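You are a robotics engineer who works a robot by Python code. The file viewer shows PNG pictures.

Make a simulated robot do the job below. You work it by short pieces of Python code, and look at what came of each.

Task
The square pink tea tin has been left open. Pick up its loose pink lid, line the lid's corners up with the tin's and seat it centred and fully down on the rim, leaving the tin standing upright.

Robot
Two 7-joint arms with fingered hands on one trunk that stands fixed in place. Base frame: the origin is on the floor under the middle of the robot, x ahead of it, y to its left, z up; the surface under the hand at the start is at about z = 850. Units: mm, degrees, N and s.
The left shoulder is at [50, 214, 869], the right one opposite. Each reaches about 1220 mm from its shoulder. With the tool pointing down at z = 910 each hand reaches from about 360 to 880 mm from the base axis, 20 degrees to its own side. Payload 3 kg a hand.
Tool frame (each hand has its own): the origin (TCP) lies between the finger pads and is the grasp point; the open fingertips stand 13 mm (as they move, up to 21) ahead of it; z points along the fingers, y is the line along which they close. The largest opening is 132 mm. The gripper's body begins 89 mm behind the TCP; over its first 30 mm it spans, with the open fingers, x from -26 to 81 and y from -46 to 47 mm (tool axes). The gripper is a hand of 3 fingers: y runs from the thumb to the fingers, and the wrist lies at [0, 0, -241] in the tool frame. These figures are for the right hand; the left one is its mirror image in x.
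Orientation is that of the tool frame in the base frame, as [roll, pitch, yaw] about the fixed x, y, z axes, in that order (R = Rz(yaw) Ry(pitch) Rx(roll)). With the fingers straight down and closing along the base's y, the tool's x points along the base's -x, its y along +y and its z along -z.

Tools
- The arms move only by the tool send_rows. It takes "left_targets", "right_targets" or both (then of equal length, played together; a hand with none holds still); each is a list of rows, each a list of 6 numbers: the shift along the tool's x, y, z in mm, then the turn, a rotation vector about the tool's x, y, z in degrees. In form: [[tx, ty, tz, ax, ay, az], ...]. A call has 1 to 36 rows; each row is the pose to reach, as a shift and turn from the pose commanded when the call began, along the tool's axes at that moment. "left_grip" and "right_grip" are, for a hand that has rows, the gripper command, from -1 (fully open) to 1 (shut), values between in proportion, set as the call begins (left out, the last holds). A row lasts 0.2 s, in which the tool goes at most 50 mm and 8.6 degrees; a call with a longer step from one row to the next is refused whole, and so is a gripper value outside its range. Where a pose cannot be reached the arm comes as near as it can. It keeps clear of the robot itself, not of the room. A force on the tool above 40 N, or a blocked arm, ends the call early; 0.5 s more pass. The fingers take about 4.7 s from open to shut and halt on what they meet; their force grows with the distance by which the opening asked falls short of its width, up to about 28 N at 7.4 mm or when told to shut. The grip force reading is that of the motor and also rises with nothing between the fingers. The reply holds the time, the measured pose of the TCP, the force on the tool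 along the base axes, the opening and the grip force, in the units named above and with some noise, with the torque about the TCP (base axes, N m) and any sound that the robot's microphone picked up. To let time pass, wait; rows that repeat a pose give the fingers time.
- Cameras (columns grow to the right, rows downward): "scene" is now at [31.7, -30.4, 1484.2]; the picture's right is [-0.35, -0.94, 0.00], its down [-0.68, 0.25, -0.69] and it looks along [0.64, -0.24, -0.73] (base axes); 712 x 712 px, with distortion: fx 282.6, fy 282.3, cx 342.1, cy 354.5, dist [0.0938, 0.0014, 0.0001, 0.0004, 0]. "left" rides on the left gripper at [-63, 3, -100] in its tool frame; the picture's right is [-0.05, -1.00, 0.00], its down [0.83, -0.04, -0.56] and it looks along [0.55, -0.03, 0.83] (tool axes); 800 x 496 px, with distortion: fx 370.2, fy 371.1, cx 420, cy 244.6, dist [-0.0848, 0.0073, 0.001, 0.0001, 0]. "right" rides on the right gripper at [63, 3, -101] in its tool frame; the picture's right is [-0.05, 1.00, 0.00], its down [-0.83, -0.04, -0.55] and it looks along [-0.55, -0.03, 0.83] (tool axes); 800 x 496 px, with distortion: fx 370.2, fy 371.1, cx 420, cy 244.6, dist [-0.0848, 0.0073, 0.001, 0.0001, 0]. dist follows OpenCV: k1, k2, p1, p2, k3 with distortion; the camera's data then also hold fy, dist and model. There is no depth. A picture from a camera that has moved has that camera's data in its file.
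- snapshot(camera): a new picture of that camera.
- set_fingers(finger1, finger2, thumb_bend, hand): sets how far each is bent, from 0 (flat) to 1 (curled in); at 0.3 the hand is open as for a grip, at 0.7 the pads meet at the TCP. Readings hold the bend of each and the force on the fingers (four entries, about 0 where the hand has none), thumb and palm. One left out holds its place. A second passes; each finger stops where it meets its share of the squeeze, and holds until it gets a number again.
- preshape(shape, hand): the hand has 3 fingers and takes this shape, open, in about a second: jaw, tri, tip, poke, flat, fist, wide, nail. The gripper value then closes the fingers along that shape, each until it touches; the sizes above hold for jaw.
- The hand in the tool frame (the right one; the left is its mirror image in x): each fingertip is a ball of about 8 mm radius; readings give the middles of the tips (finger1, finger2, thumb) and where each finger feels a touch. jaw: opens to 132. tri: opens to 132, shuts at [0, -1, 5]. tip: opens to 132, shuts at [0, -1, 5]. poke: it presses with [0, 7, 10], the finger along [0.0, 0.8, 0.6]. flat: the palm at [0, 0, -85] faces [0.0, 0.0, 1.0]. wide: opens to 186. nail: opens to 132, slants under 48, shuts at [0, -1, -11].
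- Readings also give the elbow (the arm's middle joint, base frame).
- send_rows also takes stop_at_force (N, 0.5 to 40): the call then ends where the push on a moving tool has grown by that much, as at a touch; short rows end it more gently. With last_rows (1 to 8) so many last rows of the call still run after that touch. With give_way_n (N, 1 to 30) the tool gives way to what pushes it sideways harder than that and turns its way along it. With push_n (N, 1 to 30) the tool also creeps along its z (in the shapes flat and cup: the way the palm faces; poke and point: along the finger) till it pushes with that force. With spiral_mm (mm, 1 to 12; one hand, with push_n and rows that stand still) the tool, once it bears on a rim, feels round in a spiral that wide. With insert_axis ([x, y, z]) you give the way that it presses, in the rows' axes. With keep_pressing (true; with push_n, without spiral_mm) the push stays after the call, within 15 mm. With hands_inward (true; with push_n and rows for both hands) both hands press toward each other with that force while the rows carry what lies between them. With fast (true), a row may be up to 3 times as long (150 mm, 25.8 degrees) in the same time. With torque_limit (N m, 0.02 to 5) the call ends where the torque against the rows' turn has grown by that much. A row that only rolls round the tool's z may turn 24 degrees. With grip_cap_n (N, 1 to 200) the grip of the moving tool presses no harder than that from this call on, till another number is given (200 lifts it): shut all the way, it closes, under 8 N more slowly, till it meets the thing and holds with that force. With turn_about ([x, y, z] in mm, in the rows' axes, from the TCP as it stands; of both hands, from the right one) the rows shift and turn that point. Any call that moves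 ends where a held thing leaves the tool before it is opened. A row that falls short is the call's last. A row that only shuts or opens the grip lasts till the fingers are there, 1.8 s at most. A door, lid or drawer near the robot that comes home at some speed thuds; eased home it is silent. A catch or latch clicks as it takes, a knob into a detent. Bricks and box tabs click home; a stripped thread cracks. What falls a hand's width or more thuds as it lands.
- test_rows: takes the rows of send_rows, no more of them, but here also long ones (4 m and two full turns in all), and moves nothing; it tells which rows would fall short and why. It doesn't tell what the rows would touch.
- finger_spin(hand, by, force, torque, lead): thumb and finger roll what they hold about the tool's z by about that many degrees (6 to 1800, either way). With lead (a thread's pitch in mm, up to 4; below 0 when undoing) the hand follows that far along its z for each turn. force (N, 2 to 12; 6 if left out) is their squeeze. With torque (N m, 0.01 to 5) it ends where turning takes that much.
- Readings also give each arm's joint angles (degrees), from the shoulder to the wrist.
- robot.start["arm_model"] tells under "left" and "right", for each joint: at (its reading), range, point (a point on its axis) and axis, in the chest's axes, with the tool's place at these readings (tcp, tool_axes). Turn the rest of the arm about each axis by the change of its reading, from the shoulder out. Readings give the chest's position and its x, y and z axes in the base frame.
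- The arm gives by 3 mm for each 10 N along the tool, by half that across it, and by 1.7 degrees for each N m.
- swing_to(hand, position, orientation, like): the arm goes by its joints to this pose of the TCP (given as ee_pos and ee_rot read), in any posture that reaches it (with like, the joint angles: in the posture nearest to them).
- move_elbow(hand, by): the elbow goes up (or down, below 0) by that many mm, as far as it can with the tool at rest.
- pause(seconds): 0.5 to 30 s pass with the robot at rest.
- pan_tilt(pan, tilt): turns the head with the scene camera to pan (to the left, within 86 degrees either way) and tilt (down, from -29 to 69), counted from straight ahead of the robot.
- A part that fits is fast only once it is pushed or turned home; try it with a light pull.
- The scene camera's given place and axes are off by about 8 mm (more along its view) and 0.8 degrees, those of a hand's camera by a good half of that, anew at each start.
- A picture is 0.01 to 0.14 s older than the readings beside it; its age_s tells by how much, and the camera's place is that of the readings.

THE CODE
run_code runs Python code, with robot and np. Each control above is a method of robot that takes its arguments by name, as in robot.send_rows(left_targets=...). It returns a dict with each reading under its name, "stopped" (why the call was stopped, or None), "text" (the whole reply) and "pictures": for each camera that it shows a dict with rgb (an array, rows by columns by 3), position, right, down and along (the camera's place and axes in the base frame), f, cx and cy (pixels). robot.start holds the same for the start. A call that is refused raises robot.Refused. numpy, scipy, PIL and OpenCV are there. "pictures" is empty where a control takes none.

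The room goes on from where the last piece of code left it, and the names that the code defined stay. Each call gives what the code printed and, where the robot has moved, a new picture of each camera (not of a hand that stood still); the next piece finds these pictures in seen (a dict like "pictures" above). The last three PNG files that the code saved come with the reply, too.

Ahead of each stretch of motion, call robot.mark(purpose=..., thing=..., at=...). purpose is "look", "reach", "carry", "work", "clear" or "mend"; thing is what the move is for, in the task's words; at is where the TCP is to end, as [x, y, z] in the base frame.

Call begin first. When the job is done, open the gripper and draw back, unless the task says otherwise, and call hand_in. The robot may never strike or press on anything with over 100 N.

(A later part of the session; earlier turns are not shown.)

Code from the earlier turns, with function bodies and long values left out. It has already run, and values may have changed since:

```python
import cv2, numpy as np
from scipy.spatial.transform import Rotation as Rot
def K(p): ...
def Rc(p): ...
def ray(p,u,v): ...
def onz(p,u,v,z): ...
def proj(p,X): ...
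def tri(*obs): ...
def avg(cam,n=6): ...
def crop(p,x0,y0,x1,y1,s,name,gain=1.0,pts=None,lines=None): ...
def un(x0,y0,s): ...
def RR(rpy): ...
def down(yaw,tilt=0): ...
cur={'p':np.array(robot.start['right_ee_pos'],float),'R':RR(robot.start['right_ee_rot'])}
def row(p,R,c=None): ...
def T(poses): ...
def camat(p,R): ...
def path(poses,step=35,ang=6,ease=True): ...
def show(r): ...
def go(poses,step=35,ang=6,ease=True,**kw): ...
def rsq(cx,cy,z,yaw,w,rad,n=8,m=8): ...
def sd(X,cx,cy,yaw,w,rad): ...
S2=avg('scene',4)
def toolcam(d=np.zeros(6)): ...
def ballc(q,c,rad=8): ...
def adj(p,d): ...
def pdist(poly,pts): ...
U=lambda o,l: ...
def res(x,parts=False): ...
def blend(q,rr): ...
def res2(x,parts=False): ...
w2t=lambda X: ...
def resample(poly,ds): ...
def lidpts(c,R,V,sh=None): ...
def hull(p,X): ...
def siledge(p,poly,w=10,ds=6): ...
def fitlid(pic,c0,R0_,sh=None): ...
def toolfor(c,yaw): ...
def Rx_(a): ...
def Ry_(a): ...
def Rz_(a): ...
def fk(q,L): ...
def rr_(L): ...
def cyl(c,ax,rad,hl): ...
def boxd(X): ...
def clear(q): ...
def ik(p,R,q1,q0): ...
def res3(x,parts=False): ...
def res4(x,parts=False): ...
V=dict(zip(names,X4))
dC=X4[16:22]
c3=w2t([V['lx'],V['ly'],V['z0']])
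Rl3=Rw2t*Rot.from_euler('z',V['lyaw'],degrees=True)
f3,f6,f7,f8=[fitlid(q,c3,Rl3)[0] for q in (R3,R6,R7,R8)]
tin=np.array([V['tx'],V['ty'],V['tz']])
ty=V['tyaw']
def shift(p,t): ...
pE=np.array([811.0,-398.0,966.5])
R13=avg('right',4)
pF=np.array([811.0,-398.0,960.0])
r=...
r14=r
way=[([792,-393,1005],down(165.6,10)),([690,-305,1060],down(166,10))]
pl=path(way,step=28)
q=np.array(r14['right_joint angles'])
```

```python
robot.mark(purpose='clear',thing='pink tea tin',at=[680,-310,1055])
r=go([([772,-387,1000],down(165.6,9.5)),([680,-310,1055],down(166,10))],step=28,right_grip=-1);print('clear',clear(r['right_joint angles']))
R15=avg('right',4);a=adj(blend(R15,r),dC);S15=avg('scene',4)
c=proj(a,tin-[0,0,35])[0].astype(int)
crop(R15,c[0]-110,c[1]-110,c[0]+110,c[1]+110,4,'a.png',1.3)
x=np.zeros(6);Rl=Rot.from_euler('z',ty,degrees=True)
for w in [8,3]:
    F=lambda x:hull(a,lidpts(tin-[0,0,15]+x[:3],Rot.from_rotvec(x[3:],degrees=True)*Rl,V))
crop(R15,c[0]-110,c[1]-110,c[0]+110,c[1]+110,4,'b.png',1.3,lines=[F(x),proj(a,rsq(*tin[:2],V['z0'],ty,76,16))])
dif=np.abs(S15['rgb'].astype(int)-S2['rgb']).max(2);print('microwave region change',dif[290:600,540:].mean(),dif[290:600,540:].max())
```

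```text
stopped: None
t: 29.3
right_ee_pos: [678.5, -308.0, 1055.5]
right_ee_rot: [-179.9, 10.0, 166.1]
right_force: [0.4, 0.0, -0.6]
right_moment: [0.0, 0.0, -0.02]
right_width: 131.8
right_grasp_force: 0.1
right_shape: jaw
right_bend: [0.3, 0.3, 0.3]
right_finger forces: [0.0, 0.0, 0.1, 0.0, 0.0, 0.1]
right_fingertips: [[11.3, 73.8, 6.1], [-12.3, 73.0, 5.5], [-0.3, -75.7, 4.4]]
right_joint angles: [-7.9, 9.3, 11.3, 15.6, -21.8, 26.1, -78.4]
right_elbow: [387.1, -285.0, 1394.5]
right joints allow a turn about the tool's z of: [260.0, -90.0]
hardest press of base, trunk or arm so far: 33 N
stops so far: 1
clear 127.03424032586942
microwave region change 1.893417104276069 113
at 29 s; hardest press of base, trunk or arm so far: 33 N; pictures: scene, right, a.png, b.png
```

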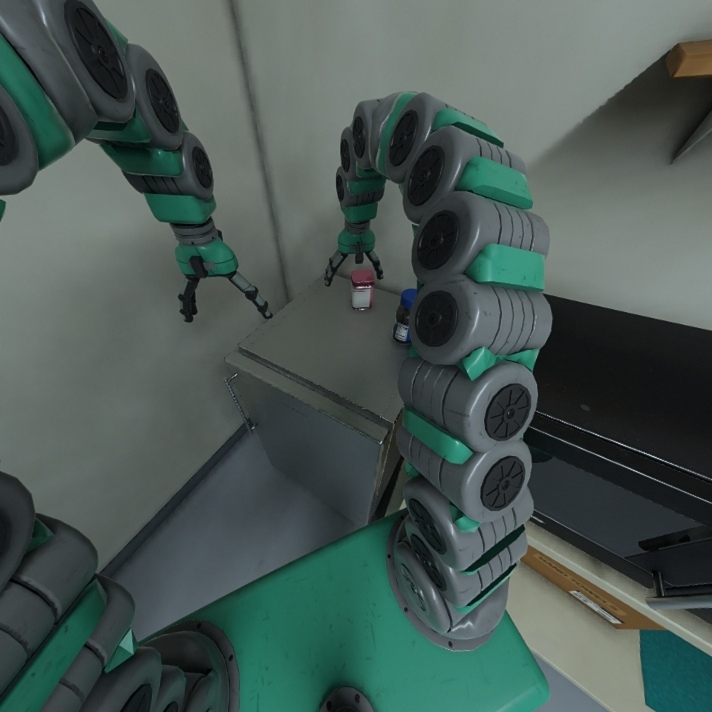

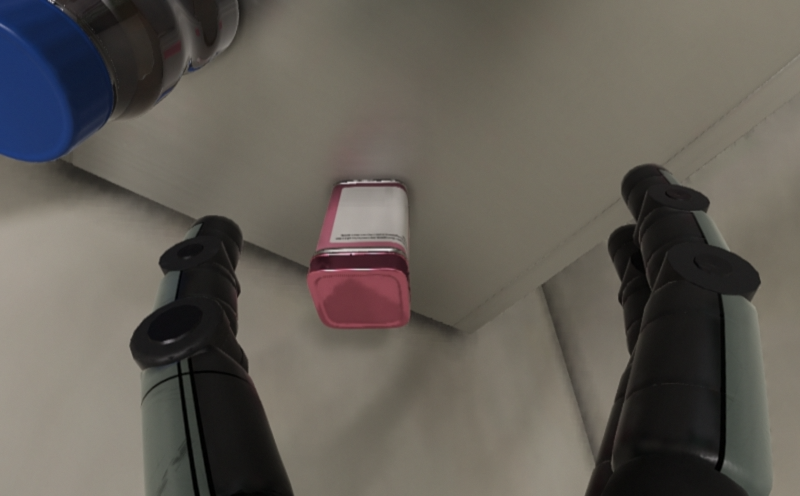

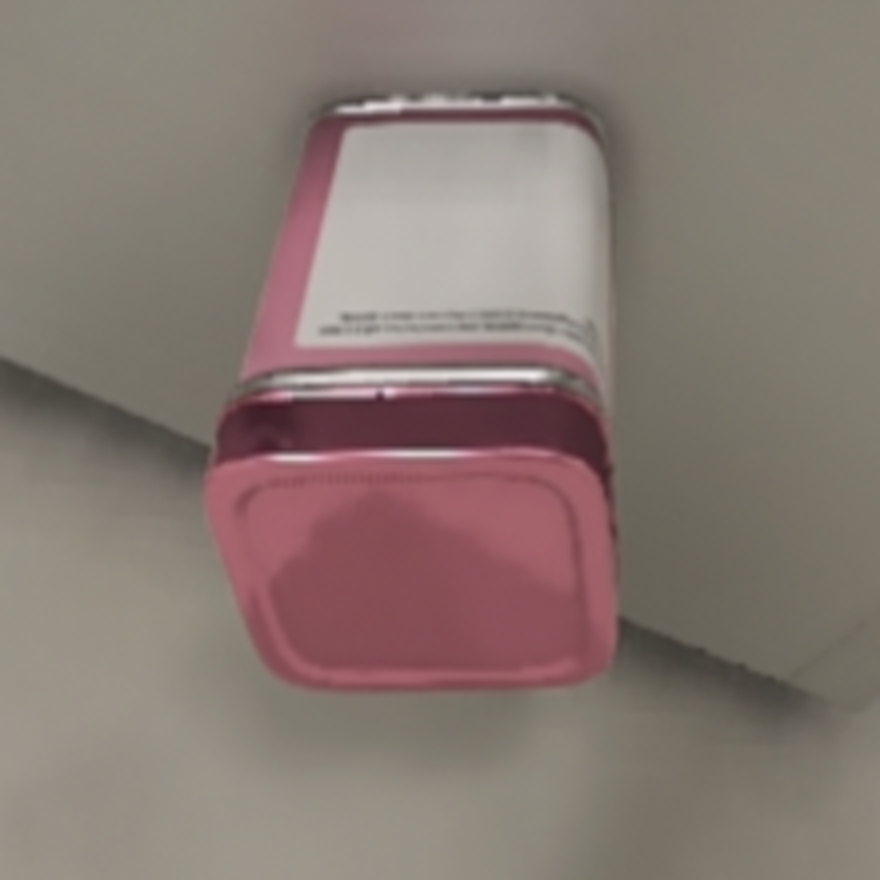

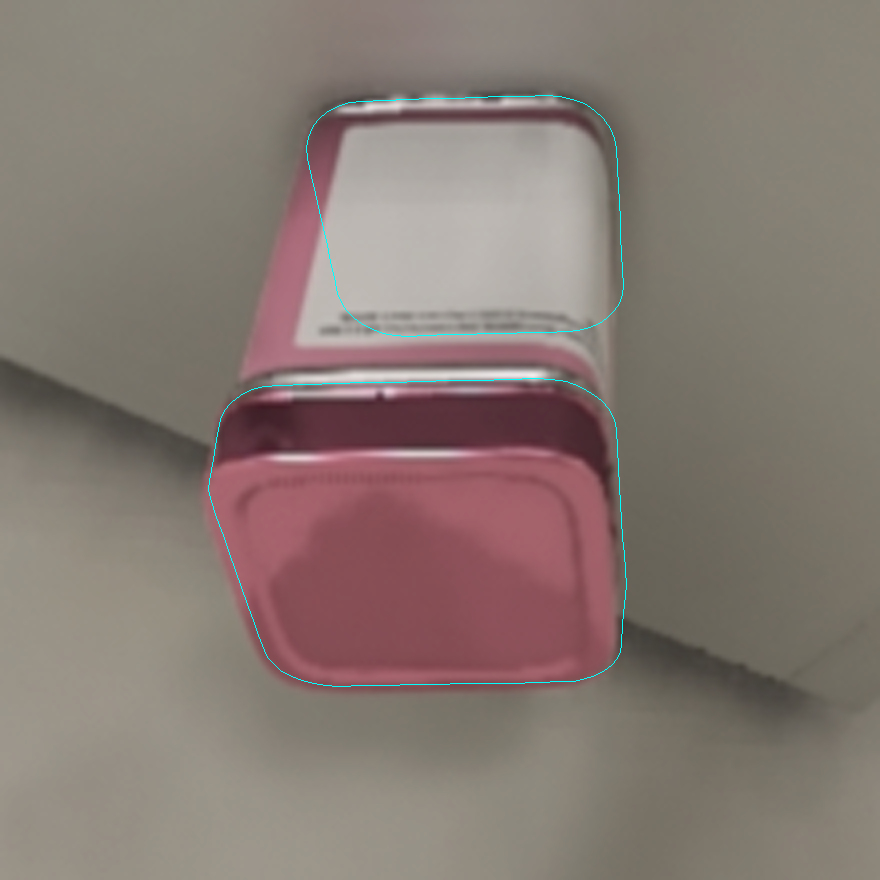

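Request:
hand_in()

```text
Handed in.
```

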